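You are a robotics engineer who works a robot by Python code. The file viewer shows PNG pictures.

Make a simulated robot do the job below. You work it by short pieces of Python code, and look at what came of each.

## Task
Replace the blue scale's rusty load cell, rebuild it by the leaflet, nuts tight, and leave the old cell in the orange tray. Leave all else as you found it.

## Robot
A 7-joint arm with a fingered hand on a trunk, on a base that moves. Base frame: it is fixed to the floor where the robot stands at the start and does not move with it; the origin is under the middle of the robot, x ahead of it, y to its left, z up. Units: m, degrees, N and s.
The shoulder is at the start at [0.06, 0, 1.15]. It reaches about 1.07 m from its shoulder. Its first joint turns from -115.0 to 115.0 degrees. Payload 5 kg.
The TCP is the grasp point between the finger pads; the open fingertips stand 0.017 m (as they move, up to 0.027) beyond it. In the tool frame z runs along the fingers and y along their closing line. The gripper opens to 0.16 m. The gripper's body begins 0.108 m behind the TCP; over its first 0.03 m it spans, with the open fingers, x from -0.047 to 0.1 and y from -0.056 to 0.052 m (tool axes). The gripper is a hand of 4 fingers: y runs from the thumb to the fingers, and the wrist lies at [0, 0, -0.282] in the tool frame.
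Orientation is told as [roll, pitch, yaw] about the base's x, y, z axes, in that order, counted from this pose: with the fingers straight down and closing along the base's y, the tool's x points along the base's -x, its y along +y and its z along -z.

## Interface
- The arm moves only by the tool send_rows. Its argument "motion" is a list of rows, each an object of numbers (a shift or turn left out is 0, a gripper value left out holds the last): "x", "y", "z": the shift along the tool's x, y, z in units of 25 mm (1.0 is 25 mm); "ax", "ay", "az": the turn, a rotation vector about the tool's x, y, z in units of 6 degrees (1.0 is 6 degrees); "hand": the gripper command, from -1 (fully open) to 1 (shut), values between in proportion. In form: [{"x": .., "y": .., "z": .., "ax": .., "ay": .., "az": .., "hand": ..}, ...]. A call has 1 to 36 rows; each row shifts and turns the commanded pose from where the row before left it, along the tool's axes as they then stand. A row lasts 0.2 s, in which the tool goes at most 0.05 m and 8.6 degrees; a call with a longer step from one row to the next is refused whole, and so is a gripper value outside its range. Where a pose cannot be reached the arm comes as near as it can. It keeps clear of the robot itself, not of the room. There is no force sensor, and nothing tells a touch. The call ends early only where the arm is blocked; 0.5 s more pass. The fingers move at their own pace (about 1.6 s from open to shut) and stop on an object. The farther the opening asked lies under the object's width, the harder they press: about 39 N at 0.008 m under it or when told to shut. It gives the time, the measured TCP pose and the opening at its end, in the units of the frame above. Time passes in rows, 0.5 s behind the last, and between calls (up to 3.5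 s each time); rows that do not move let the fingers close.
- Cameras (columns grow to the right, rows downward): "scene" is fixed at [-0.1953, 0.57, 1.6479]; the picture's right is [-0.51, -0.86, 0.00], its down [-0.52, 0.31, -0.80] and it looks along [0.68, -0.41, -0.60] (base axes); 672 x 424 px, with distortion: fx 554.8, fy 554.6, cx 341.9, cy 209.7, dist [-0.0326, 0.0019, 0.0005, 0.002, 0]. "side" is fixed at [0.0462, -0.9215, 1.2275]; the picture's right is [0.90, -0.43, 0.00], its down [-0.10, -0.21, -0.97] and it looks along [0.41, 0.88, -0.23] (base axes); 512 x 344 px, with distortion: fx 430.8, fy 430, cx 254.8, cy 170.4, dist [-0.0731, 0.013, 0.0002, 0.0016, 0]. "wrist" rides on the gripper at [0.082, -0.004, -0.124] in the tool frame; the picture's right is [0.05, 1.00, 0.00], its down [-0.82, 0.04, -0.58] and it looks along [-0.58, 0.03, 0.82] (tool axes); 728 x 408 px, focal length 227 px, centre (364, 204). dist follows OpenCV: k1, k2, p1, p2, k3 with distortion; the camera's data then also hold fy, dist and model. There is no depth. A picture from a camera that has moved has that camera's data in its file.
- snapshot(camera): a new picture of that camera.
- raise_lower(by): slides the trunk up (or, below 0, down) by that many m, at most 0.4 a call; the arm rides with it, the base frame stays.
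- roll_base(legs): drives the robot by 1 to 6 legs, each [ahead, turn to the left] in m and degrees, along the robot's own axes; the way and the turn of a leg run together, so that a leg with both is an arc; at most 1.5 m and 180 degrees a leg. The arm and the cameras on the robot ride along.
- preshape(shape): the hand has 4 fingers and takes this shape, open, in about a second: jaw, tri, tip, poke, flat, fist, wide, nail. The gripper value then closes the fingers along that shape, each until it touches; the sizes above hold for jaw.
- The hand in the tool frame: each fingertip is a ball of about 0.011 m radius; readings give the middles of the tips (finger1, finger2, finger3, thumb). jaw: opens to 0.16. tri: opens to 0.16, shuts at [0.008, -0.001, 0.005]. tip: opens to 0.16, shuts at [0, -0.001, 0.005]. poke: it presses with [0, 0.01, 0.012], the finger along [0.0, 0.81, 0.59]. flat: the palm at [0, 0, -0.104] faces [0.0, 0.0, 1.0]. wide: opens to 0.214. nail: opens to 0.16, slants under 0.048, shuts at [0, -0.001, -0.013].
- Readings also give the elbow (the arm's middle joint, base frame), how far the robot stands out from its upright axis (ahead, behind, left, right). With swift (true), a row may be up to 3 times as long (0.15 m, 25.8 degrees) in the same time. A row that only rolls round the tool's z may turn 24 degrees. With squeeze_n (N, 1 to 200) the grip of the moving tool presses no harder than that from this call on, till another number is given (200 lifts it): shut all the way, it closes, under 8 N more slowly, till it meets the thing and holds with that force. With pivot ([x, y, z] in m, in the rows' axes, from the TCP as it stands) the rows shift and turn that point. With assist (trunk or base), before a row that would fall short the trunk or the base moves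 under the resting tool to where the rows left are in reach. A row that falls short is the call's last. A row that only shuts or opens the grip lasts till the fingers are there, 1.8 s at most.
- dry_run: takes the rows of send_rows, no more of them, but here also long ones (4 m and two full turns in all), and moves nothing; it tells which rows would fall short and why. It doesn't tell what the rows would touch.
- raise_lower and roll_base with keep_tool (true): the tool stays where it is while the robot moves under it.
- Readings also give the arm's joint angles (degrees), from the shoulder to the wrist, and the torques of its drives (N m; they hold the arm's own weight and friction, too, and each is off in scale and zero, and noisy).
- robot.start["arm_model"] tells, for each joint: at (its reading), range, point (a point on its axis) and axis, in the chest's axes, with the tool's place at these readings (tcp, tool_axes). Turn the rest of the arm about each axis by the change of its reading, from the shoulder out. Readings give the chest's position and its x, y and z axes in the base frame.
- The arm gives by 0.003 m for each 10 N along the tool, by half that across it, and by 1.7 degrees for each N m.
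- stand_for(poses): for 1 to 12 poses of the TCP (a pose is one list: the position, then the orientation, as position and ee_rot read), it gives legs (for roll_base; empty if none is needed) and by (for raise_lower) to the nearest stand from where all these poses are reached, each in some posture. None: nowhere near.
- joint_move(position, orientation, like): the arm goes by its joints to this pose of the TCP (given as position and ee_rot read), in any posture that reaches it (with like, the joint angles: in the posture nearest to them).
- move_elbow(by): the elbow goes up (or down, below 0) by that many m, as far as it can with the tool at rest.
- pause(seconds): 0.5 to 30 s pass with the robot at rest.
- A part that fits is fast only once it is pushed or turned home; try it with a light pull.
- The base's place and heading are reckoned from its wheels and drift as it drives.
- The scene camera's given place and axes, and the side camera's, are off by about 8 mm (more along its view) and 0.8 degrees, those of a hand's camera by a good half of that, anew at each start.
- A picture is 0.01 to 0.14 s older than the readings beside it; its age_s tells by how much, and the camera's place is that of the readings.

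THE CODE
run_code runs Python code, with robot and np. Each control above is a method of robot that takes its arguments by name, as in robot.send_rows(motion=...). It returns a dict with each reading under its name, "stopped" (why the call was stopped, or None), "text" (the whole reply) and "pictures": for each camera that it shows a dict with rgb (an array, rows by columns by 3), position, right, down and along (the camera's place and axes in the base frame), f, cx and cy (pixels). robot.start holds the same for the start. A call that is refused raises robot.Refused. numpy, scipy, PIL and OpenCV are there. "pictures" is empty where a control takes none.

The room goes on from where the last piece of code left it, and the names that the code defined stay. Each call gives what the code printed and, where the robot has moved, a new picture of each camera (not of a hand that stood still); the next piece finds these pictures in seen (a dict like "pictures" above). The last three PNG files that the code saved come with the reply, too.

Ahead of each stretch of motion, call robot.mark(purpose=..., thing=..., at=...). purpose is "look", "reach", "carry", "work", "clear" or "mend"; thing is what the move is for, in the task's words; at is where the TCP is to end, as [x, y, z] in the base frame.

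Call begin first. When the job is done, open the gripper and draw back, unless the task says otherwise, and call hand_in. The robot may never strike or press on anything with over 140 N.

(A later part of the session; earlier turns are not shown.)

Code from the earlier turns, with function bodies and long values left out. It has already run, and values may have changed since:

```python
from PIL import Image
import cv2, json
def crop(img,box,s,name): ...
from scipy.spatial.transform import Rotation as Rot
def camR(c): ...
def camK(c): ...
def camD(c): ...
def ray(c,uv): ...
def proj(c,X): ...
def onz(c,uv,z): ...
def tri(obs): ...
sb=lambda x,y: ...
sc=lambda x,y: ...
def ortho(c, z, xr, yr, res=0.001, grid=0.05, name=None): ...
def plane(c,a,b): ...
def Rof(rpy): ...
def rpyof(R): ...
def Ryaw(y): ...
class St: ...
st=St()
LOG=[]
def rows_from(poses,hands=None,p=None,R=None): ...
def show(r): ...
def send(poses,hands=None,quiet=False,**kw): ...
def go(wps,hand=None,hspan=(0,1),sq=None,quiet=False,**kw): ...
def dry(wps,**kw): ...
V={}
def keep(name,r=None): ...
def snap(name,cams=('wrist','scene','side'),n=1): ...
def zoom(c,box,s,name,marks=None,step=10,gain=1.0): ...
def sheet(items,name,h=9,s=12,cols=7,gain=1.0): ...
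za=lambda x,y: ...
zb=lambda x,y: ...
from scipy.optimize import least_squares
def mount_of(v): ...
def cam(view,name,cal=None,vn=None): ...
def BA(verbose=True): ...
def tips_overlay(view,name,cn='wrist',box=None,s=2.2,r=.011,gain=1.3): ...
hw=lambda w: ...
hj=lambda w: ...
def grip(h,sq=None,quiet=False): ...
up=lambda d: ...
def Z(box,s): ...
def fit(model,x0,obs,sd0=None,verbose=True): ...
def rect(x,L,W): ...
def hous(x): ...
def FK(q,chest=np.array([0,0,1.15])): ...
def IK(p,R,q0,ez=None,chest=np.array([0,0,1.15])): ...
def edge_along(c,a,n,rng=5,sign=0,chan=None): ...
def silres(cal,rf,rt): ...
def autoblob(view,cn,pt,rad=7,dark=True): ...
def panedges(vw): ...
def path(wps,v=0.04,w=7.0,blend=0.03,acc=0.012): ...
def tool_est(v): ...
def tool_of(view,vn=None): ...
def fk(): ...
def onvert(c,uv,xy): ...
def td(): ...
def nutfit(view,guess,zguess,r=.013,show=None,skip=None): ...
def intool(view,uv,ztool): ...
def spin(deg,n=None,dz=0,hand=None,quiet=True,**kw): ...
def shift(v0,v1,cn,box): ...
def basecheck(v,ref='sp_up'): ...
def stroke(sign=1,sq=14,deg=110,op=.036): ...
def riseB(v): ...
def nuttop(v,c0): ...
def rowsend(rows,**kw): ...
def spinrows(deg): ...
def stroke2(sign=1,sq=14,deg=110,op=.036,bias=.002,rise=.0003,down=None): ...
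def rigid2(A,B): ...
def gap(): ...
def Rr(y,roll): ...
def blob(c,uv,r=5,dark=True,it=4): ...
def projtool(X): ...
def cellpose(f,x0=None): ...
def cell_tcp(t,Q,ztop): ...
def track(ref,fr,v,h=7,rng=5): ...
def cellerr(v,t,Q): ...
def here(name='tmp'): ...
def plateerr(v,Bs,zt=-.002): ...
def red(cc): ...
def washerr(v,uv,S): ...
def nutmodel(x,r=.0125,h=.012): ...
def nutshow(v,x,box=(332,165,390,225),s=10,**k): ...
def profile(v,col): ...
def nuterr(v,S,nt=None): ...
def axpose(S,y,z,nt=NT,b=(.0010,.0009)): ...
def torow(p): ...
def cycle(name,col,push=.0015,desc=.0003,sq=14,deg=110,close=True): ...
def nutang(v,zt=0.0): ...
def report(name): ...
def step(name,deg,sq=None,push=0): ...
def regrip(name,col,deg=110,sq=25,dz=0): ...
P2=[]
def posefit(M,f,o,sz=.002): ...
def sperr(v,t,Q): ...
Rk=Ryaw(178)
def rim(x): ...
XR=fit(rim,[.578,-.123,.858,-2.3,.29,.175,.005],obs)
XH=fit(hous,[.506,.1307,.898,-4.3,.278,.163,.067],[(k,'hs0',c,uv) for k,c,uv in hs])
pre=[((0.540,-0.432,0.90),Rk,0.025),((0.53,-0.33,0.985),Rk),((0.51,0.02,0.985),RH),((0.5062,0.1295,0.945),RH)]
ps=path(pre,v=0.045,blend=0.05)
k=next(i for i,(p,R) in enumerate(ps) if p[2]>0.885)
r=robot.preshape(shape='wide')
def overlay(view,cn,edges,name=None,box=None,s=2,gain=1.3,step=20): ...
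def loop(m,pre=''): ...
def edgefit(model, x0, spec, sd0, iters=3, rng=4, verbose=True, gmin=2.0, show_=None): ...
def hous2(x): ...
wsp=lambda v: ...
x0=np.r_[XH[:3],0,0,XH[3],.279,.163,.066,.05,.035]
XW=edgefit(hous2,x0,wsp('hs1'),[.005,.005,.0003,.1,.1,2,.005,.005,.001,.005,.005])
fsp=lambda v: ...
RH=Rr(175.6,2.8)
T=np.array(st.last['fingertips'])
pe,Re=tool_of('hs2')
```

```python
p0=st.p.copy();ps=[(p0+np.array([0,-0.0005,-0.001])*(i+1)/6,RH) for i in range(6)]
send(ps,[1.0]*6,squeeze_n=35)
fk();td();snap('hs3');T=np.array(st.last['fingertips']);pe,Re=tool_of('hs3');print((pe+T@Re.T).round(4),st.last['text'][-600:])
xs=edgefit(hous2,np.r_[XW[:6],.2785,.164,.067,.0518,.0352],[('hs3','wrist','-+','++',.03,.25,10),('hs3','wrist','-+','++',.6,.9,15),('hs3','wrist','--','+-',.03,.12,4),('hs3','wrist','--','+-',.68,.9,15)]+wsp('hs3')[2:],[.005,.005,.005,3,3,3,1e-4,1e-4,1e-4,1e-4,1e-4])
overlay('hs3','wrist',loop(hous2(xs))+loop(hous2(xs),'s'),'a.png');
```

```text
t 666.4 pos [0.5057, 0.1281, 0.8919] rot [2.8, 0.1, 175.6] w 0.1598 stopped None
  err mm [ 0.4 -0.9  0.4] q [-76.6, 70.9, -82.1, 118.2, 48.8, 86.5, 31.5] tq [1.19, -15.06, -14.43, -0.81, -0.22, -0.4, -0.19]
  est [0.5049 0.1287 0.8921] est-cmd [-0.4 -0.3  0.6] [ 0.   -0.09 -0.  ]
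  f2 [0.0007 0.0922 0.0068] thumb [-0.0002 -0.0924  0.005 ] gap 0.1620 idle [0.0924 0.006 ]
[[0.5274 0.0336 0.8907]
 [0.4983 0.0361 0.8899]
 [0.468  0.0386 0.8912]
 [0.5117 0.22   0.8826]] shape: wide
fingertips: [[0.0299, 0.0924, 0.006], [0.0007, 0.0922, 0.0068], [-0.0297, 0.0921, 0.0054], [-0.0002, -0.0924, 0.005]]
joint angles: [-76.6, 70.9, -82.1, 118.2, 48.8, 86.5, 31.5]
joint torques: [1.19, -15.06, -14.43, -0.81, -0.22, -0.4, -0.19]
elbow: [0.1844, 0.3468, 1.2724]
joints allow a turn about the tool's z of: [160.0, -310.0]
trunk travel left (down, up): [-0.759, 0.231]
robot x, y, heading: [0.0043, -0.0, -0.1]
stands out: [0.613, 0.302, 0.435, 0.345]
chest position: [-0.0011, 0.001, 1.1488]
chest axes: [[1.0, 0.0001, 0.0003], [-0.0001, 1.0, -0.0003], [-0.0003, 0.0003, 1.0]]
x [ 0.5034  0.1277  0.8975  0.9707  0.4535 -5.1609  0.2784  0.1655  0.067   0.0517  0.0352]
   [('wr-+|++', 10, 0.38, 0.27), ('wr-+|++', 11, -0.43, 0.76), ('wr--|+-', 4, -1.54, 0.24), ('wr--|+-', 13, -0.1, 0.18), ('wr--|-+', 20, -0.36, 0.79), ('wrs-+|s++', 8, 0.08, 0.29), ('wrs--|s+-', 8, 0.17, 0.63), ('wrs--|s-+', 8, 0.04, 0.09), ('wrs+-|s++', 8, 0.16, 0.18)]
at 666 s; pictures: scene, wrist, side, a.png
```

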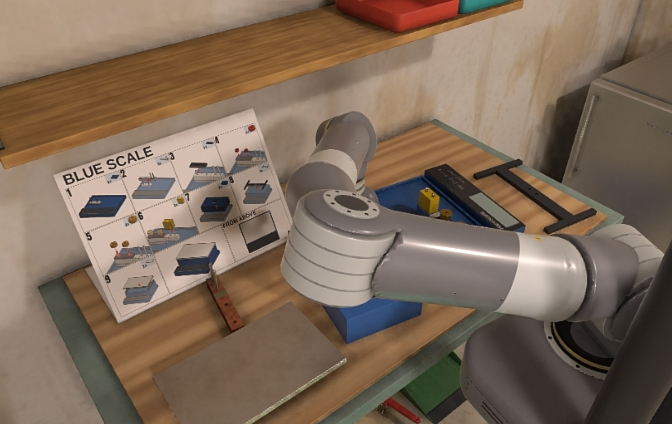

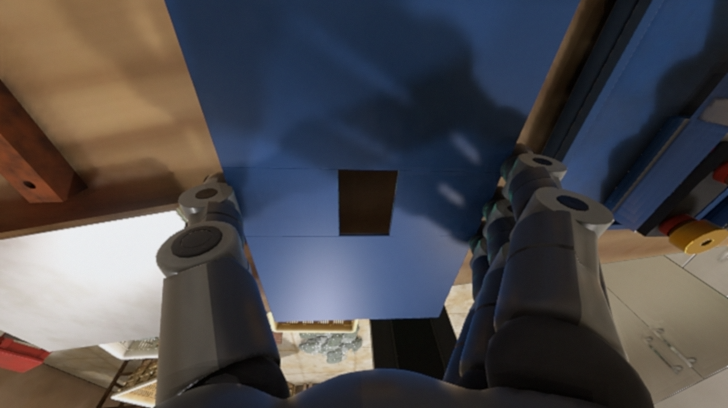

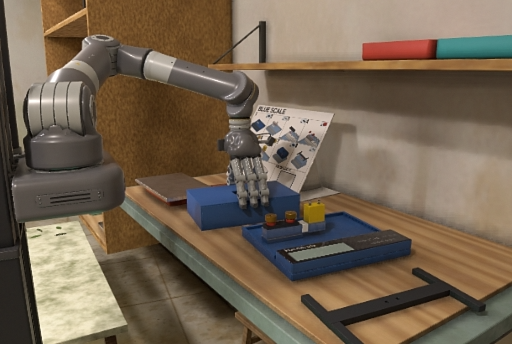

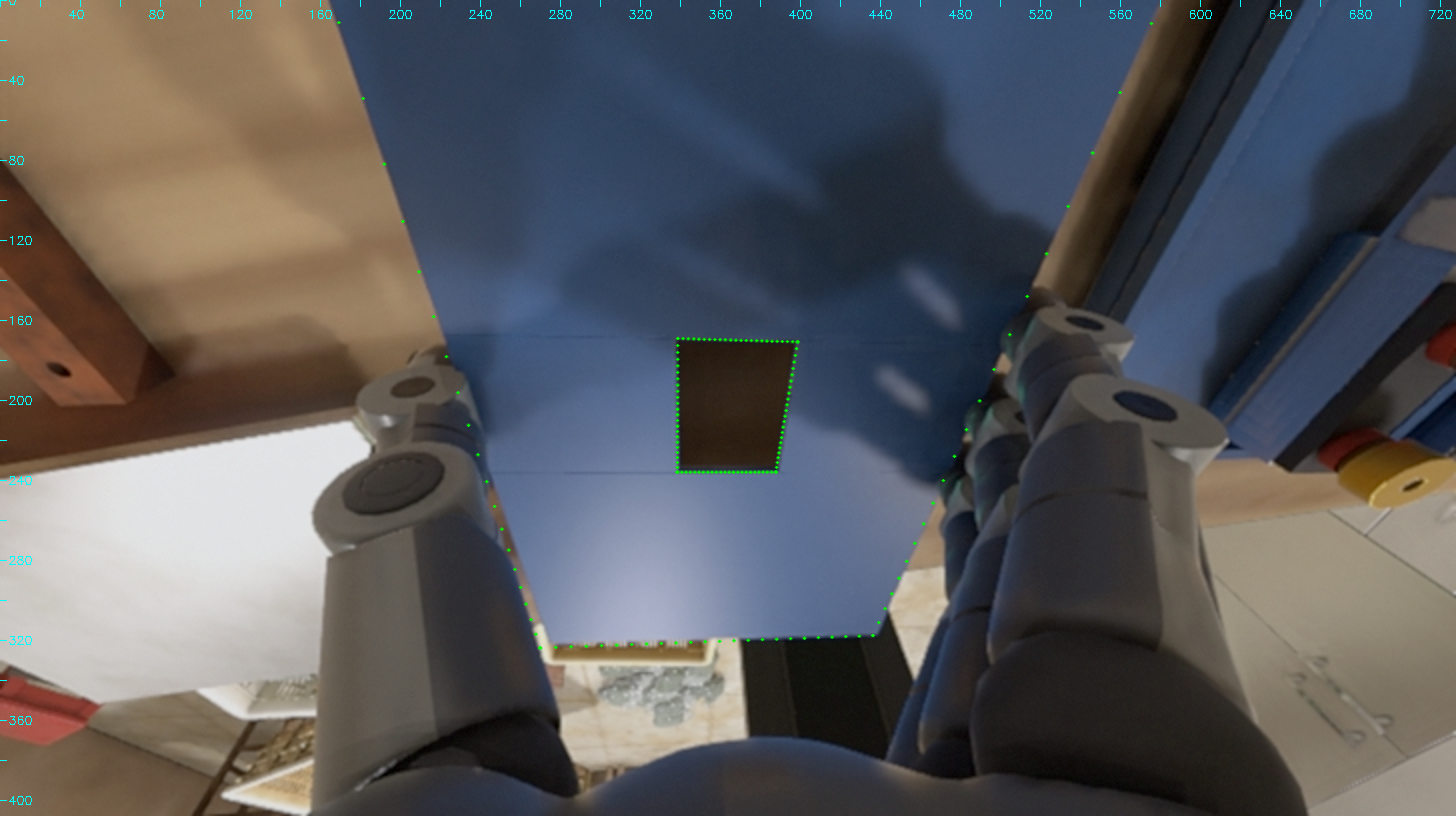

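```python
robot.mark(purpose='carry',thing='blue housing',at=[0.578,-0.1236,0.912])
go([(st.p+up(0.016),RH)],v=0.005)
fk();td();snap('hs4',n=3)
hsp=lambda v:[(v,'wrist','-+','++',.02,.22,10),(v,'wrist','-+','++',.62,.9,15),(v,'wrist','--','+-',.02,.18,8),(v,'wrist','--','+-',.70,.9,15),(v,'wrist','--','-+',.03,.38,10),(v,'wrist','--','-+',.42,.97,12)]+wsp(v)[3:]
zoom(V['hs4']['pics']['side'],(170,150,330,250),7,'a.png',gain=1.3);
```

```text
t 667.6 pos [0.5052, 0.1264, 0.9064] rot [2.7, 0.0, 175.6] w 0.1593 stopped None
  err mm [-0.1 -2.6 -1.1] q [-76.9, 69.3, -83.3, 118.2, 46.6, 87.1, 31.7] tq [0.8, -17.13, -20.43, -2.96, -0.2, -0.25, -0.03]
  est [0.5045 0.1273 0.9065] est-cmd [-0.8 -1.7 -1. ] [ 0.1  -0.02 -0.02]
  f2 [0.0007 0.0922 0.0068] thumb [-0.0002 -0.0924  0.005 ] gap 0.1620 idle [0.0909 0.0061]
at 668 s; pictures: scene, wrist, side, a.png
```

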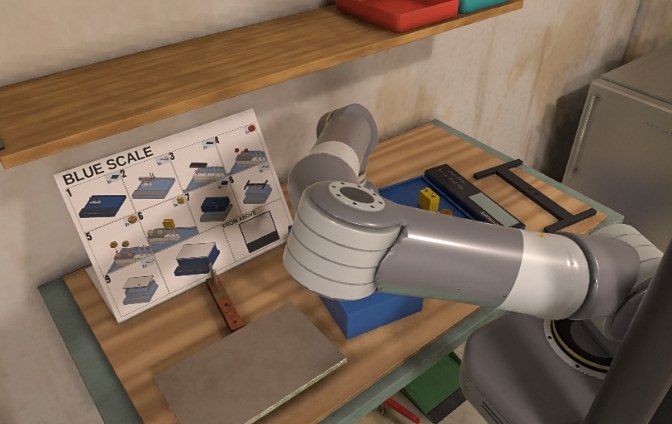

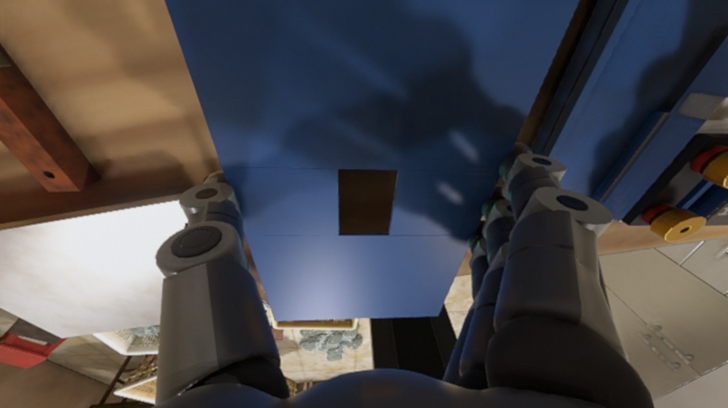

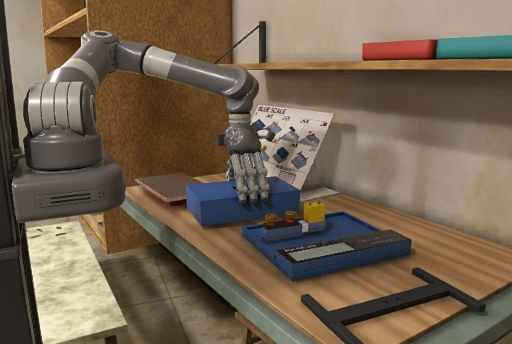

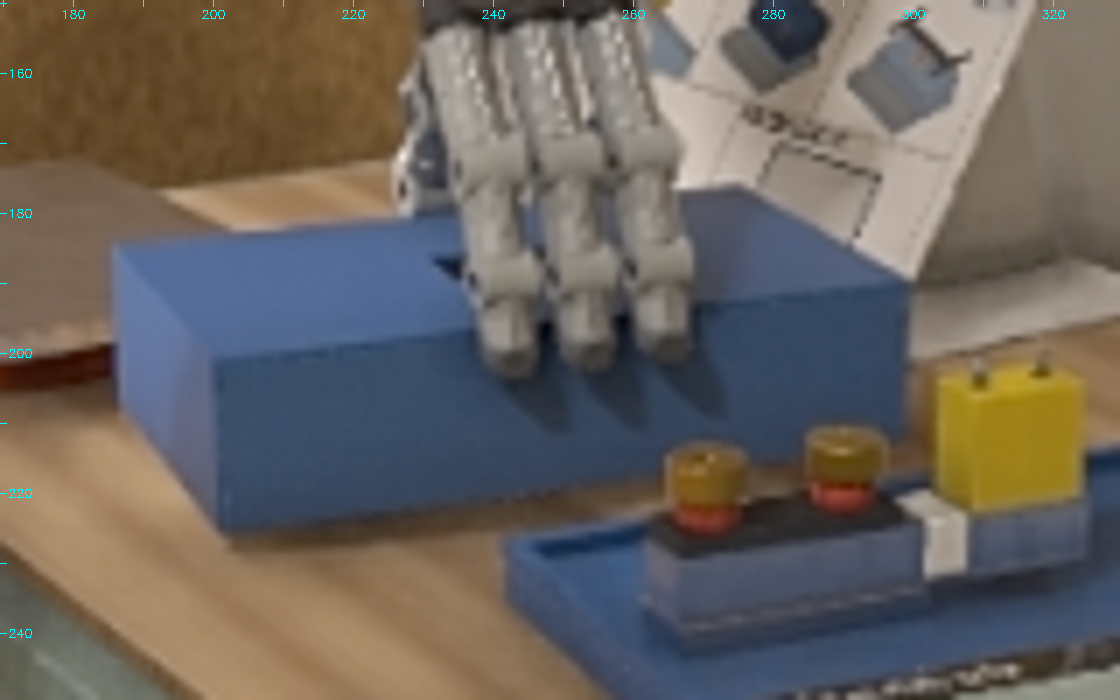

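```python
DIM=[.2785,.1643,.067,.0518,.0352]
xs=edgefit(hous2,np.r_[.5040,.1272,.912,0,0,-4.8,DIM],hsp('hs4'),[.005,.005,.005,3,3,3,1e-5,1e-5,1e-5,1e-5,1e-5],iters=4,rng=7)
xs=edgefit(hous2,xs,hsp('hs4'),[.005,.005,.005,3,3,3,1e-5,1e-5,1e-5,1e-5,1e-5],iters=2,rng=3)
overlay('hs4','wrist',loop(hous2(xs))+loop(hous2(xs),'s'),'a.png')
x2=edgefit(hous2,np.r_[XW[:6],DIM],hsp('hs2'),[.005,.005,.005,3,3,3,1e-5,1e-5,1e-5,1e-5,1e-5],iters=4,rng=5)
x1=edgefit(hous2,np.r_[XW[:6],DIM],wsp('hs1'),[.005,.005,.005,3,3,3,1e-5,1e-5,1e-5,1e-5,1e-5],iters=4,rng=3)
ssp=lambda v:[(v,'side','-+','++',.05,.2,6),(v,'side','-+','++',.9,.97,3),(v,'side','++','+-',.1,.9,8),(v,'side','+-','--',.05,.3,8),(v,'side','+-','--',.7,.95,8),(v,'side','b--','b+-',.05,.4,10),(v,'side','b--','b-+',.1,.9,10),(v,'side','-+','b-+',.2,.8,6),(v,'side','+-','b+-',.1,.5,6),(v,'scene','b--','b-+',.1,.9,15),(v,'scene','b-+','b++',.03,.25,8),(v,'scene','--','b--',.2,.8,6)]
for v,z in [('hs0',.898),('hs4',.912)]:
    edgefit(hous2,np.r_[.505,.129,z,0,0,-4.6,DIM],ssp(v),[.005,.005,.005,3,3,3,1e-5,1e-5,1e-5,1e-5,1e-5],iters=4,rng=3)
ims=[overlay(v,'wrist',loop(rim(XR),'o')+loop(rim(XR),'i'),s=1) for v in ['v6','k0','v3','hs1']]
Image.fromarray(np.vstack([np.hstack(ims[:2]),np.hstack(ims[2:])])).save('b.png')
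```

```text
x [ 0.5035  0.1267  0.9119  0.8047  0.0516 -4.9494  0.2785  0.1643  0.067   0.0518  0.0352]
   [('wr-+|++', 10, 2.5, 0.23), ('wr-+|++', 11, -0.31, 0.55), ('wr--|+-', 8, -1.5, 0.57), ('wr--|+-', 13, -0.07, 0.29), ('wr--|-+', 10, -0.2, 0.12), ('wr--|-+', 12, -0.55, 1.43), ('wrs-+|s++', 8, -0.24, 0.23), ('wrs--|s+-', 8, 0.19, 0.49), ('wrs--|s-+', 8, 0.04, 0.06), ('wrs+-|s++', 8, 0.22, 0.18)]
x [ 0.5033  0.1267  0.9117  0.322  -0.0338 -4.5543  0.2785  0.1643  0.067   0.0518  0.0352]
   [('wr-+|++', 10, 2.86, 1.48), ('wr-+|++', 11, -0.15, 0.27), ('wr--|+-', 8, -0.43, 0.32), ('wr--|+-', 13, 0.01, 0.23), ('wr--|-+', 10, -0.06, 0.14), ('wr--|-+', 12, -0.13, 0.34), ('wrs-+|s++', 8, -0.11, 0.12), ('wrs--|s+-', 8, 0.2, 0.39), ('wrs--|s-+', 8, 0.08, 0.07), ('wrs+-|s++', 8, 0.12, 0.18)]
x [ 0.5039  0.1301  0.8977 -0.1245 -0.0328 -4.3354  0.2785  0.1643  0.067   0.0518  0.0352]
   [('wr-+|++', 10, -0.25, 0.87), ('wr-+|++', 11, 0.01, 0.06), ('wr--|+-', 8, 0.22, 0.99), ('wr--|+-', 12, -0.03, 0.17), ('wr--|-+', 10, 0.07, 0.1), ('wr--|-+', 12, -0.01, 0.49), ('wrs-+|s++', 8, 0.0, 0.1), ('wrs--|s+-', 8, -0.04, 0.31), ('wrs--|s-+', 8, 0.1, 0.06), ('wrs+-|s++', 8, -0.1, 0.11)]
x [ 0.5045  0.1289  0.8974 -0.0875  0.0203 -4.3608  0.2785  0.1643  0.067   0.0518  0.0352]
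   [('wr-+|++', 28, 0.01, 0.12), ('wr--|+-', 29, 0.06, 0.37), ('wr--|-+', 20, 0.05, 0.47), ('wrs-+|s++', 8, -0.0, 0.11), ('wrs--|s+-', 8, -0.04, 0.15), ('wrs--|s-+', 8, -0.03, 0.08), ('wrs+-|s++', 8, 0.02, 0.13)]
x [ 0.5058  0.1313  0.8984  0.1953  0.2192 -4.0046  0.2785  0.1643  0.067   0.0518  0.0352]
   [('si-+|++', 6, -0.01, 0.17), ('si-+|++', 3, -0.11, 0.02), ('si++|+-', 8, 0.0, 0.04), ('si+-|--', 8, -0.05, 0.07), ('si+-|--', 8, 0.05, 0.11), ('sib--|b+-', 10, 0.03, 0.1), ('sib--|b-+', 10, 0.04, 0.11), ('si-+|b-+', 6, 0.11, 0.12), ('si+-|b+-', 6, -0.28, 0.13), ('scb--|b-+', 15, 0.03, 0.12), ('scb-+|b++', 8, -0.16, 0.1), ('sc--|b--', 6, -0.21, 0.06)]
x [ 0.5038  0.1283  0.9115  0.4708  0.1956 -3.845   0.2785  0.1643  0.067   0.0518  0.0352]
   [('si-+|++', 6, -0.04, 0.44), ('si-+|++', 3, -0.12, 0.05), ('si++|+-', 8, -0.08, 0.09), ('si+-|--', 8, -0.03, 0.09), ('si+-|--', 8, 0.14, 0.08), ('sib--|b+-', 10, 0.11, 0.23), ('sib--|b-+', 10, -0.0, 0.06), ('si-+|b-+', 6, 0.06, 0.09), ('si+-|b+-', 6, -0.23, 0.1), ('scb--|b-+', 15, 0.02, 0.1), ('scb-+|b++', 8, -0.11, 0.09), ('sc--|b--', 5, -0.09, 0.35)]
at 668 s; pictures: a.png, b.png
```

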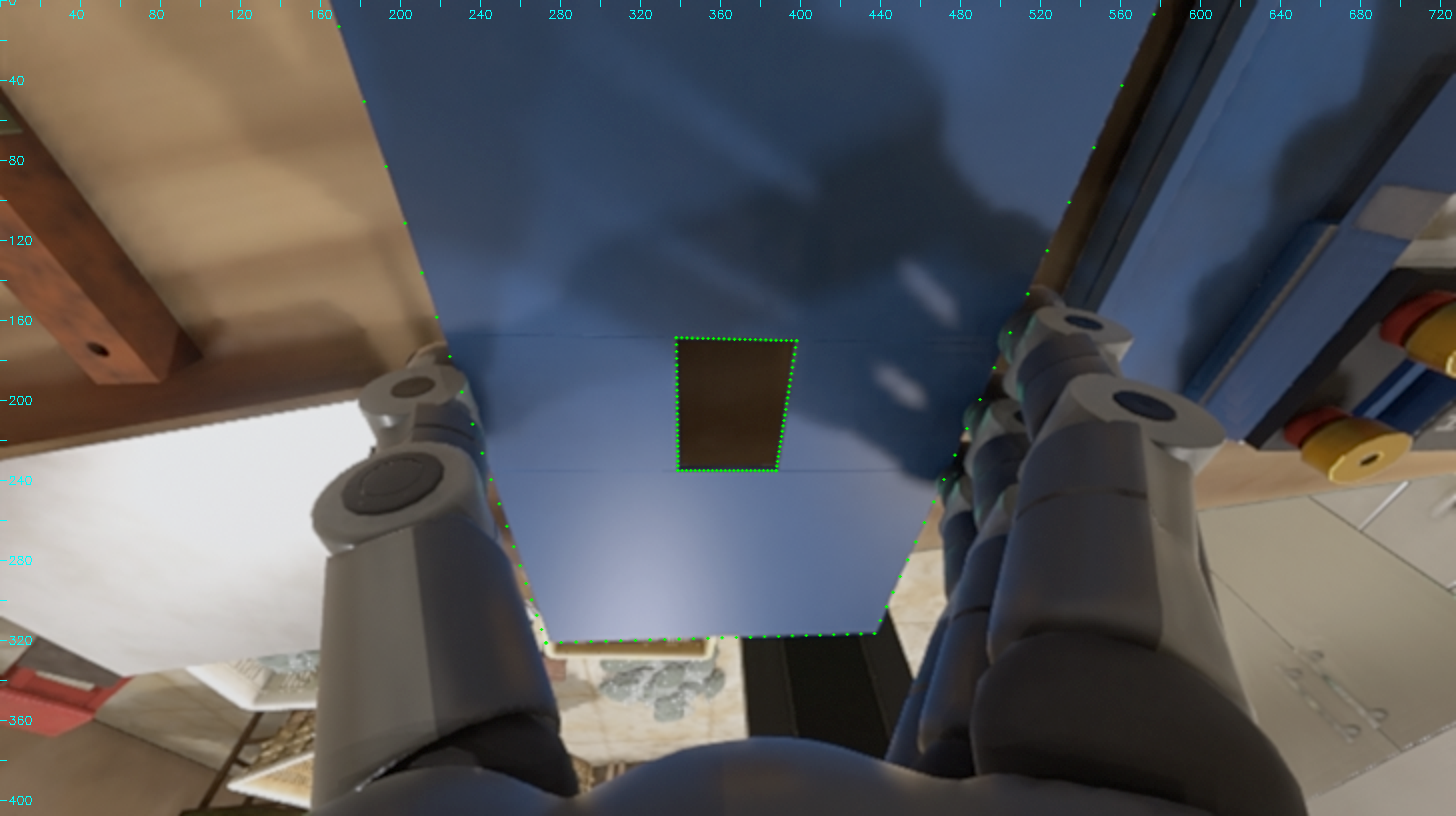

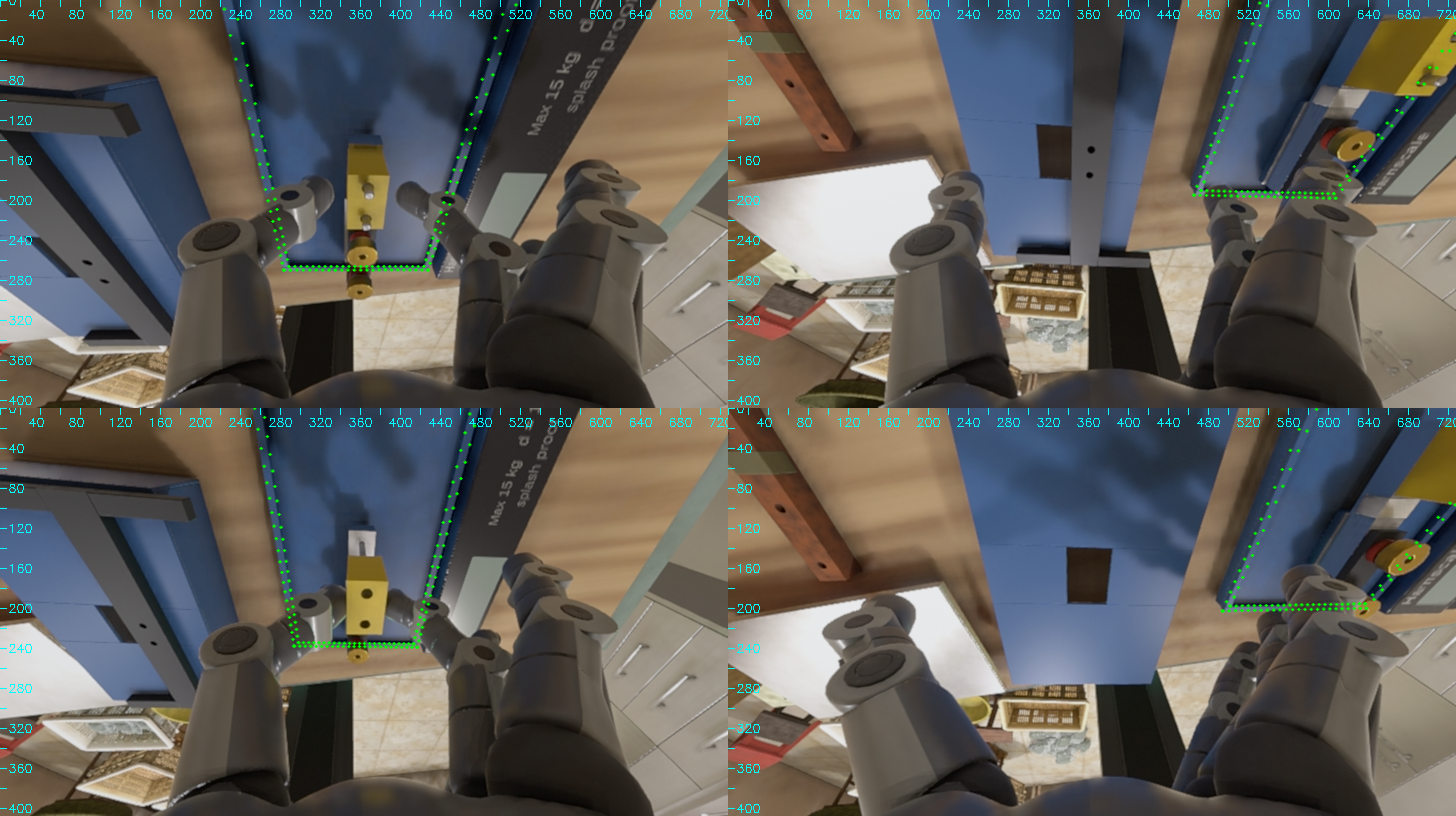

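```python
hsp=lambda v:[(v,'wrist','-+','++',.62,.9,15),(v,'wrist','--','+-',.02,.18,8),(v,'wrist','--','+-',.70,.9,15),(v,'wrist','--','-+',.03,.38,10),(v,'wrist','--','-+',.42,.97,12)]+wsp(v)[3:]
FIX=[.005,.005,.005,3,3,3,1e-5,1e-5,1e-5,1e-5,1e-5]
xs=edgefit(hous2,xs,hsp('hs4'),FIX,iters=4,rng=3)
x2=edgefit(hous2,x2,hsp('hs2'),FIX,iters=4,rng=3)
def inhand(view,x):
    p,R=tool_of(view);return R.T@(x[:3]-p),R.T@Rot.from_euler('xyz',x[3:6],degrees=True).as_matrix()
HO,HR=inhand('hs4',xs);print(HO*1000)
overlay('v6','wrist',loop(rim(XR),'o')+loop(rim(XR),'i'),'a.png',box=(200,0,540,300),s=4,gain=1.8);
```

```text
x [ 0.5032  0.1266  0.9116  0.1499 -0.0829 -4.3706  0.2785  0.1643  0.067   0.0518  0.0352]
   [('wr-+|++', 11, -0.12, 0.16), ('wr--|+-', 8, -0.03, 0.36), ('wr--|+-', 13, -0.05, 0.27), ('wr--|-+', 10, -0.06, 0.17), ('wr--|-+', 12, 0.09, 0.33), ('wrs-+|s++', 8, 0.0, 0.06), ('wrs--|s+-', 8, 0.25, 0.33), ('wrs--|s-+', 8, 0.06, 0.05), ('wrs+-|s++', 8, -0.01, 0.16)]
x [ 0.5039  0.1302  0.8977 -0.052  -0.0193 -4.4     0.2785  0.1643  0.067   0.0518  0.0352]
   [('wr-+|++', 11, 0.01, 0.1), ('wr--|+-', 8, 0.11, 0.31), ('wr--|+-', 13, -0.03, 0.13), ('wr--|-+', 10, 0.06, 0.1), ('wr--|-+', 12, -0.1, 0.48), ('wrs-+|s++', 8, -0.02, 0.1), ('wrs--|s+-', 8, -0.11, 0.32), ('wrs--|s-+', 8, 0.1, 0.06), ('wrs+-|s++', 8, -0.08, 0.11)]
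[-1.1593  0.8495 -5.    ]
at 668 s; pictures: a.png
```

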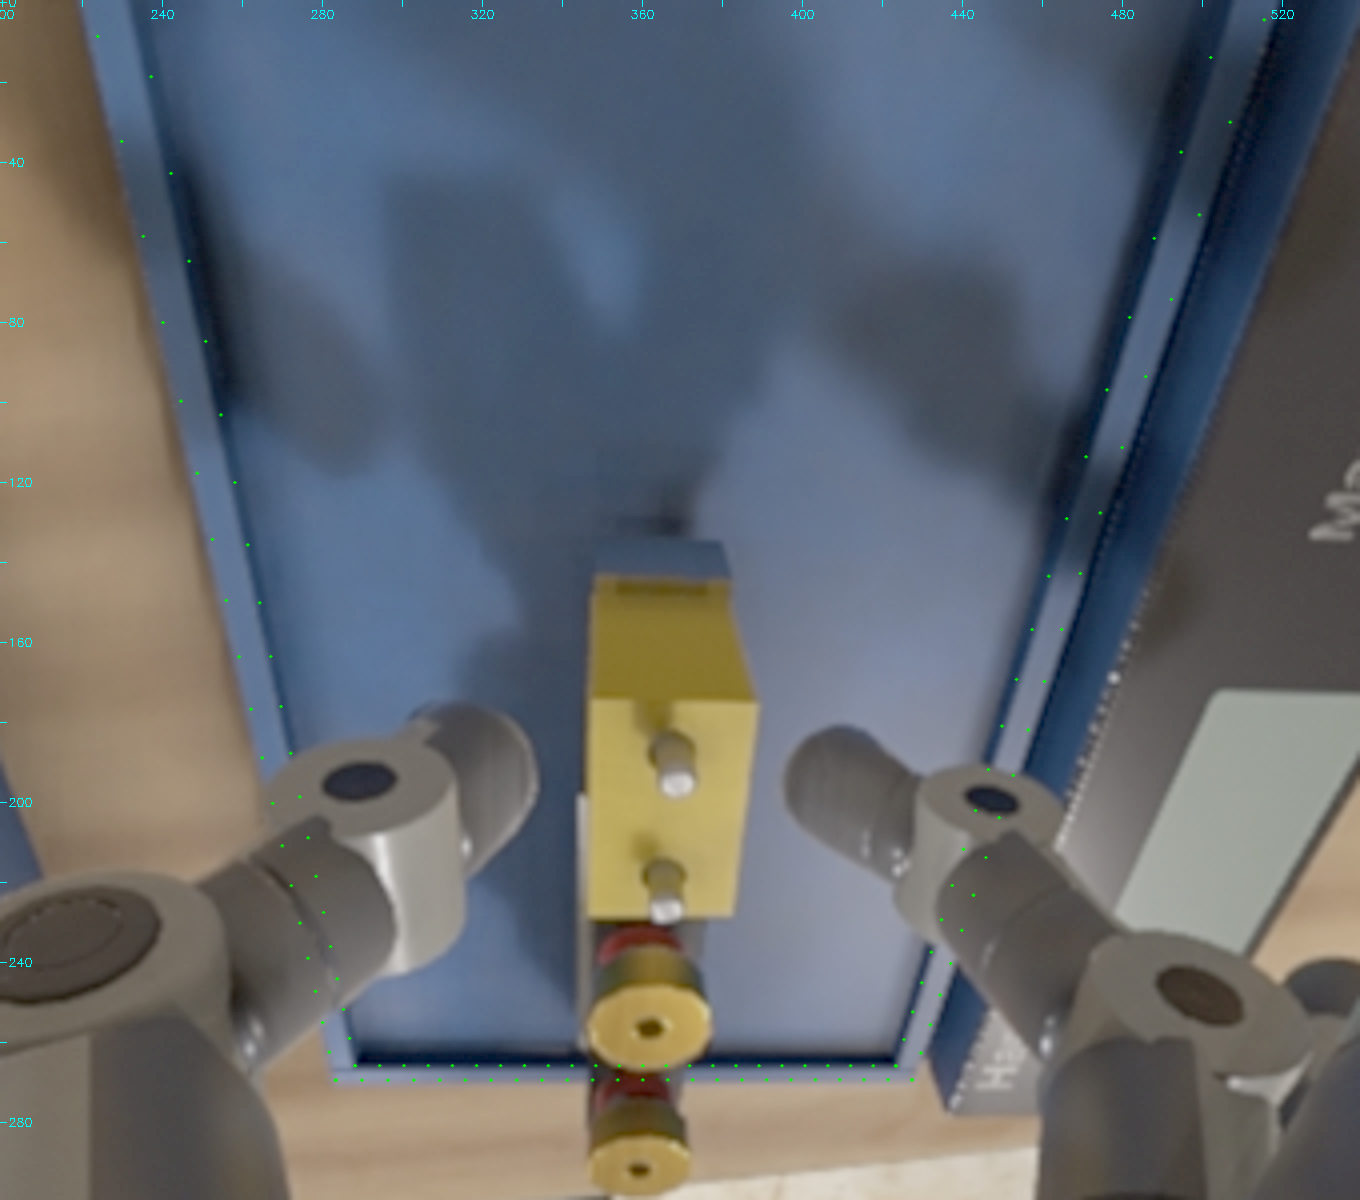

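```python
rsp=lambda v,a,b:[(v,'wrist','o-+','o++',a,b,20),(v,'wrist','i-+','i++',a,b,20),(v,'wrist','i--','i+-',a,b,20),(v,'wrist','o--','o+-',a,b,20),(v,'wrist','o--','o-+',.03,.3,8),(v,'wrist','o--','o-+',.62,.95,8),(v,'wrist','i--','i-+',.03,.3,8),(v,'wrist','i--','i-+',.62,.95,8)]
XRs=[]
for v in ['v6','v5','v4','v3']:
    print(v,tool_of(v)[0])
    XRs.append(edgefit(rim,np.r_[.578,-.1232,.8585,-2.1,.295,.181,.007],rsp(v,.5,.88),[.003,.003,1e-5,2,1e-5,.003,.002],iters=4,rng=3))
rfs=lambda v:[(v,'scene','o++','o+-',.1,.9,15),(v,'scene','i+-','i--',.1,.9,20),(v,'scene','o+-','o--',.1,.9,20),(v,'scene','o-+','o++',.1,.9,20),(v,'scene','i++','i+-',.1,.9,10),(v,'side','o++','o+-',.05,.35,10),(v,'side','o-+','o++',.75,.97,10),(v,'side','i-+','i++',.75,.97,10),(v,'side','i-+','i++',.02,.15,6)]
edgefit(rim,np.r_[.578,-.1232,.8585,-2.1,.295,.181,.007],rfs('hs0'),[.003,.003,.001,2,.003,.003,.002],iters=3,rng=2.5)
```

```text
v6 [ 0.5769 -0.1215  0.9173]
x [ 0.578  -0.1235  0.8585 -2.0266  0.295   0.1818  0.007 ]
   [('wro-+|o++', 17, -0.0, 0.14), ('wri-+|i++', 18, 0.0, 0.12), ('wri--|i+-', 20, -0.01, 0.13), ('wro--|o+-', 19, 0.03, 0.41), ('wro--|o-+', 8, -0.03, 0.03), ('wro--|o-+', 8, -0.03, 0.14), ('wri--|i-+', 8, -0.02, 0.02), ('wri--|i-+', 8, 0.02, 0.02)]
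v5 [ 0.577  -0.1217  0.9191]
x [ 0.5792 -0.1235  0.8585 -2.0757  0.295   0.1811  0.007 ]
   [('wro-+|o++', 17, -0.02, 0.23), ('wri-+|i++', 18, 0.03, 0.1), ('wri--|i+-', 20, 0.04, 0.11), ('wro--|o+-', 19, 0.01, 0.13), ('wro--|o-+', 8, 0.01, 0.02), ('wro--|o-+', 8, -0.01, 0.14), ('wri--|i-+', 8, -0.13, 0.04), ('wri--|i-+', 8, 0.05, 0.05)]
v4 [ 0.5781 -0.1208  0.964 ]
x [ 0.5793 -0.1225  0.8585 -2.0385  0.295   0.1812  0.0071]
   [('wro-+|o++', 18, -0.04, 0.11), ('wri-+|i++', 19, 0.03, 0.06), ('wri--|i+-', 20, 0.05, 0.11), ('wro--|o+-', 20, -0.02, 0.09), ('wro--|o-+', 8, 0.02, 0.01), ('wro--|o-+', 8, 0.04, 0.62), ('wri--|i-+', 8, -0.13, 0.07), ('wri--|i-+', 8, -0.04, 1.07)]
v3 [ 0.5788 -0.1215  0.9754]
x [ 0.5792 -0.1228  0.8585 -1.9905  0.295   0.1811  0.0071]
   [('wro-+|o++', 18, -0.04, 0.1), ('wri-+|i++', 19, 0.06, 0.08), ('wri--|i+-', 20, 0.03, 0.07), ('wro--|o+-', 20, -0.05, 0.09), ('wro--|o-+', 8, -0.0, 0.09), ('wro--|o-+', 8, -0.12, 1.15), ('wri--|i-+', 8, -0.08, 0.07), ('wri--|i-+', 7, 0.49, 0.93)]
x [ 0.5788 -0.1241  0.8574 -1.8323  0.2954  0.1803  0.0003]
   [('sco++|o+-', 15, -0.03, 0.15), ('sci+-|i--', 20, 0.11, 0.89), ('sco+-|o--', 20, 0.03, 0.85), ('sco-+|o++', 20, -0.02, 0.12), ('sci++|i+-', 10, -0.01, 0.16), ('sio++|o+-', 10, 0.02, 0.06), ('sio-+|o++', 9, 0.11, 0.42), ('sii-+|i++', 10, 0.12, 0.5), ('sii-+|i++', 6, -0.34, 0.33)]
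at 668 s; pictures: none, as the robot has not moved
```

```python
RIM=np.array([.5788,-.1232,.8585,-2.03])
def toolfor(c,yaw,O,Rin):
    Rt=Rot.from_euler('z',yaw,degrees=True).as_matrix()@Rin.T;return np.array(c)-Rt@O,Rt
pT,RT=toolfor([RIM[0],RIM[1],0.8585+0.067+0.007],RIM[3],HO,HR);print(pT,rpyof(RT))
# est-cmd rotation offset at the last pose
pe,Re=tool_of('hs4');dR=Re@st.R.T;RTc=dR.T@RT;print(rpyof(RTc))
off=np.array([0.0005,0.0,0.002])
wp=[((0.507,0.122,0.975),RH,0.022),((0.53,0.03,1.016),RTc),((pT[0]+off[0],pT[1]+off[1],1.016),RTc),(pT+off,RTc,0.016)]
dry(wp,v=0.026,acc=0.006,blend=0.03)
ps=path(wp,v=0.026,acc=0.006,blend=0.022)
print([(round(p[0],3),round(p[1],3),round(p[2],3)) for p,R in ps])
```

```text
[ 0.58   -0.1226  0.9275] [  2.8383  -0.0834 177.9136]
[  2.95    -0.0874 177.9402]
22 every row is in reach
fingertips at the last pose, as now bent (base frame): [[0.607, -0.216, 0.927], [0.577, -0.216, 0.927], [0.547, -0.215, 0.928], [0.583, -0.032, 0.919]]
[(np.float64(0.505), np.float64(0.128), np.float64(0.913)), (np.float64(0.506), np.float64(0.127), np.float64(0.924)), (np.float64(0.506), np.float64(0.126), np.float64(0.941)), (np.float64(0.507), np.float64(0.123), np.float64(0.962)), (np.float64(0.509), np.float64(0.113), np.float64(0.977)), (np.float64(0.515), np.float64(0.092), np.float64(0.988)), (np.float64(0.52), np.float64(0.07), np.float64(0.998)), (np.float64(0.526), np.float64(0.047), np.float64(1.008)), (np.float64(0.532), np.float64(0.024), np.float64(1.015)), (np.float64(0.54), np.float64(0.001), np.float64(1.016)), (np.float64(0.548), np.float64(-0.023), np.float64(1.016)), (np.float64(0.556), np.float64(-0.047), np.float64(1.016)), (np.float64(0.563), np.float64(-0.071), np.float64(1.016)), (np.float64(0.571), np.float64(-0.095), np.float64(1.016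)), (np.float64(0.577), np.float64(-0.113), np.float64(1.014)), (np.float64(0.58), np.float64(-0.12), np.float64(1.006)), (np.float64(0.58), np.float64(-0.123), np.float64(0.993)), (np.float64(0.58), np.float64(-0.123), np.float64(0.977)), (np.float64(0.58), np.float64(-0.123), np.float64(0.962)), (np.float64(0.58), np.float64(-0.123), np.float64(0.946)), (np.float64(0.58), np.float64(-0.123), np.float64(0.935)), (np.float64(0.58), np.float64(-0.123), np.float64(0.929))]
at 668 s; pictures: scene, wrist, side
```

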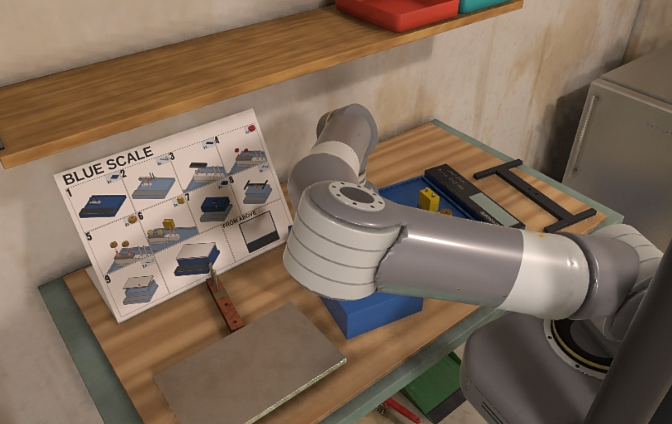

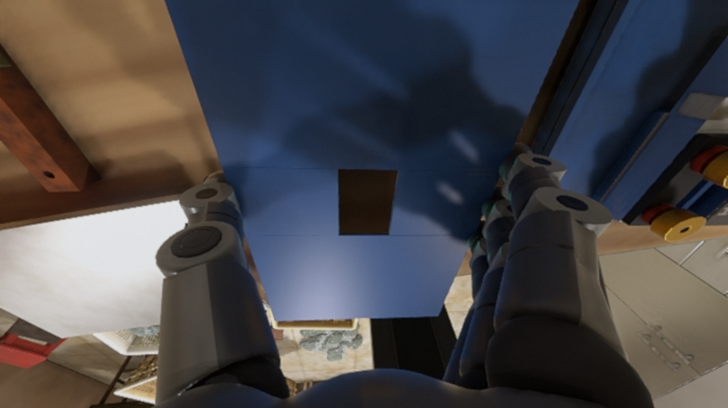

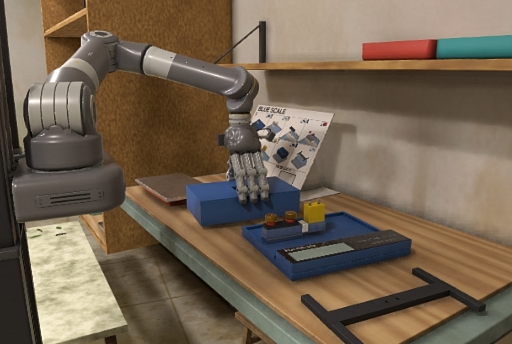

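```python
robot.mark(purpose='carry',thing='blue housing',at=[0.580,-0.1226,0.914])
send(ps)
fk();td();snap('hs5',n=3)
p,R=tool_of('hs5');c=p+R@HO;e=Rot.from_matrix(R@HR).as_euler('xyz',degrees=True);print('pred',c,e)
x5=edgefit(hous2,np.r_[c,e,DIM],hsp('hs5'),FIX,iters=3,rng=3)
basecheck('hs5','w7')
overlay('hs5','side',loop(hous2(x5))+loop(hous2(x5),'b'),'a.png',box=(230,170,430,290),s=6)
overlay('hs5','scene',loop(hous2(x5))+loop(hous2(x5),'b'),'b.png',box=(340,130,540,290),s=5);
```

```text
t 672.5 pos [0.579, -0.124, 0.9275] rot [2.9, -0.1, 178.0] w 0.1584 stopped None
  err mm [-1.4731 -1.3585 -1.9624] q [-39.7, 62.7, -76.8, 105.4, 40.6, 82.0, 10.7] tq [0.55, -19.32, -19.35, -4.07, -0.04, -0.46, -0.01]
  est [ 0.5797 -0.1238  0.928 ] est-cmd [-0.8 -1.2 -1.4] [ 0.11 -0.    0.01]
  f2 [-0.0001  0.0915  0.0063] thumb [ 0.0006 -0.0928  0.0031] gap 0.1617 idle [0.0909 0.0061]
pred [ 0.5784 -0.1247  0.9331] [-0.0009  0.0616 -1.9989]
x [ 0.5781 -0.1243  0.9327  0.3439 -0.4686 -1.9231  0.2785  0.1643  0.067   0.0518  0.0352]
   [('wr-+|++', 11, -0.05, 0.07), ('wr--|+-', 8, -0.09, 0.11), ('wr--|+-', 13, -0.69, 1.29), ('wr--|-+', 10, -0.15, 0.18), ('wr--|-+', 12, 0.63, 0.48), ('wrs-+|s++', 8, 0.42, 0.16), ('wrs--|s+-', 8, -0.1, 0.55), ('wrs--|s-+', 8, -0.24, 0.06), ('wrs+-|s++', 8, 0.62, 0.59)]
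  base shift px side (array([ 0.05, -0.06]), 0.988) (array([ 0.08, -0.06]), 0.993) scene (array([0.42, 0.14]), 0.616)
at 672 s; pictures: scene, wrist, side, a.png, b.png
```

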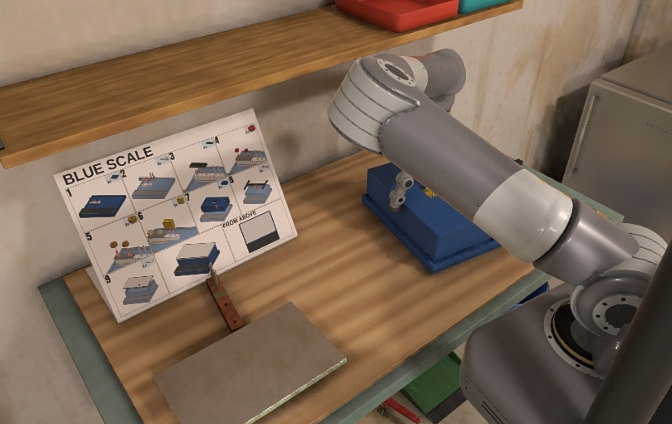

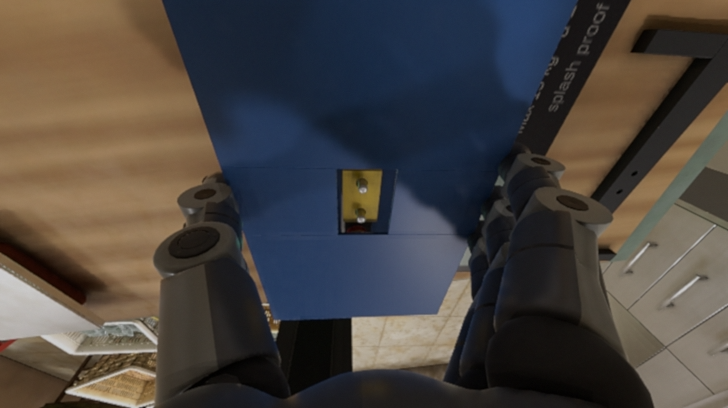

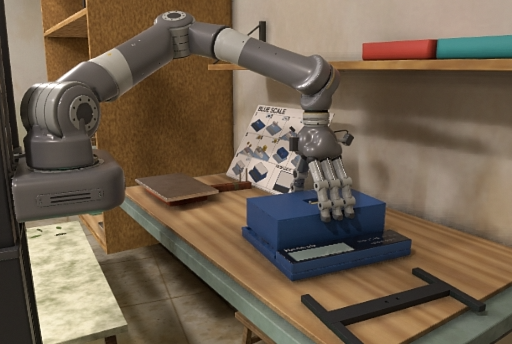

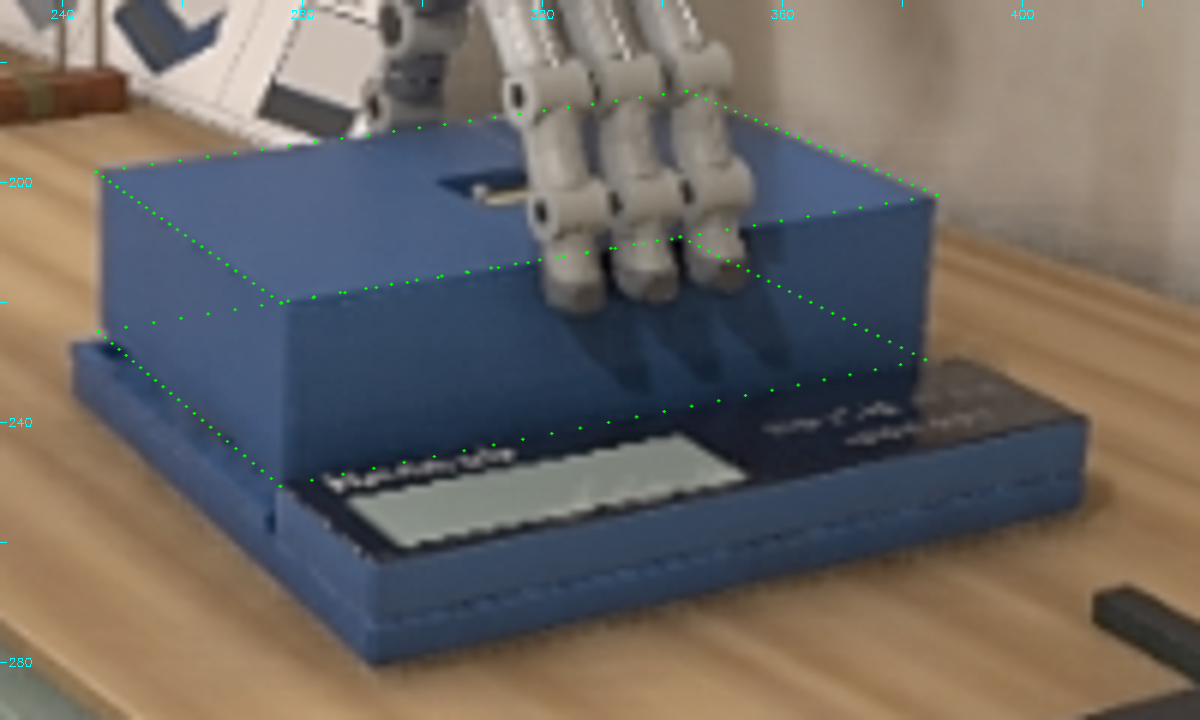

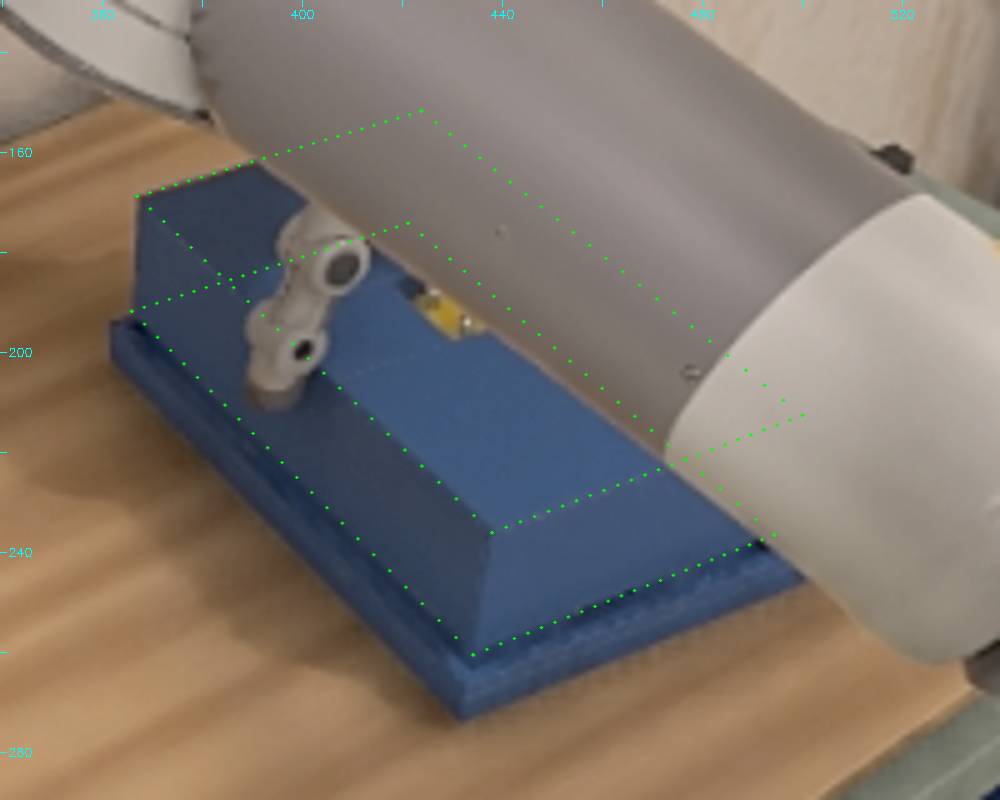

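```python
hsp2=lambda v:[(v,'wrist','-+','++',.62,.9,15),(v,'wrist','--','+-',.02,.18,8),(v,'wrist','--','-+',.03,.42,10),(v,'wrist','--','-+',.8,.97,6),(v,'wrist','--','+-',.70,.9,15,(-.2,-.2,1)),(v,'wrist','s--','s-+',.15,.85,8),(v,'wrist','s+-','s++',.35,.85,8)]
xw=edgefit(hous2,np.r_[c,e,DIM],hsp2('hs5'),FIX,iters=3,rng=2.5)
print(shift('hs4','hs5','wrist',(240,150,330,260)))
fsp2=lambda v:[(v,'side','-+','++',.05,.38,10),(v,'side','++','+-',.3,.95,10),(v,'side','+-','--',.03,.25,8),(v,'side','+-','--',.65,.95,8),(v,'side','-+','b-+',.1,.8,8),(v,'side','+-','b+-',.1,.8,8),(v,'side','--','b--',.1,.8,8),(v,'scene','++','+-',.05,.4,8),(v,'scene','++','b++',.15,.85,8),(v,'scene','b--','b-+',.1,.9,15),(v,'scene','b-+','b++',.05,.45,10),(v,'scene','-+','++',.05,.35,10)]
xf=edgefit(hous2,np.r_[c,e,DIM],fsp2('hs5'),FIX,iters=3,rng=2.2,gmin=1.0)
overlay('hs5','wrist',loop(hous2(xw))+loop(hous2(xw),'s'),'a.png',box=(150,0,600,340),s=3,gain=1.8)
overlay('hs5','wrist',loop(hous2(xw),'s'),'b.png',box=(320,155,415,250),s=10,gain=1.8,step=5)
cw=cam('hs5','wrist');print(proj(cw,np.array(P2)))
zoom(V['hs5']['pics']['scene'],(350,170,510,285),8,'c.png',gain=1.8);
```

```text
x [ 0.5781 -0.1249  0.933   0.8112 -0.5801 -1.9783  0.2785  0.1643  0.067   0.0518  0.0352]
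   [('wr-+|++', 11, 0.02, 0.07), ('wr--|+-', 8, 0.01, 0.17), ('wr--|-+', 10, 0.03, 0.12), ('wr--|-+', 6, 0.22, 0.55), ('wr--|+-', 3, -0.24, 1.02), ('wrs--|s-+', 8, -0.48, 0.09), ('wrs+-|s++', 8, 0.5, 0.59)]
(array([-9.86,  9.24]), 0.699)
x [ 0.5789 -0.1245  0.9325  0.5381 -0.1598 -1.7761  0.2785  0.1643  0.067   0.0518  0.0352]
   [('si-+|++', 10, -0.07, 0.6), ('si++|+-', 10, -0.07, 0.12), ('si+-|--', 8, -0.03, 0.32), ('si+-|--', 8, -0.05, 0.05), ('si-+|b-+', 8, 0.29, 0.06), ('si+-|b+-', 8, -0.44, 0.06), ('si--|b--', 8, 0.17, 0.13), ('sc++|+-', 8, 0.03, 0.06), ('sc++|b++', 8, 0.29, 0.09), ('scb--|b-+', 15, 0.03, 0.2), ('scb-+|b++', 10, 0.29, 0.16), ('sc-+|++', 10, -0.1, 0.09)]
[[360.841  219.6122]
 [362.4611 189.2377]]
at 672 s; pictures: a.png, b.png, c.png
```

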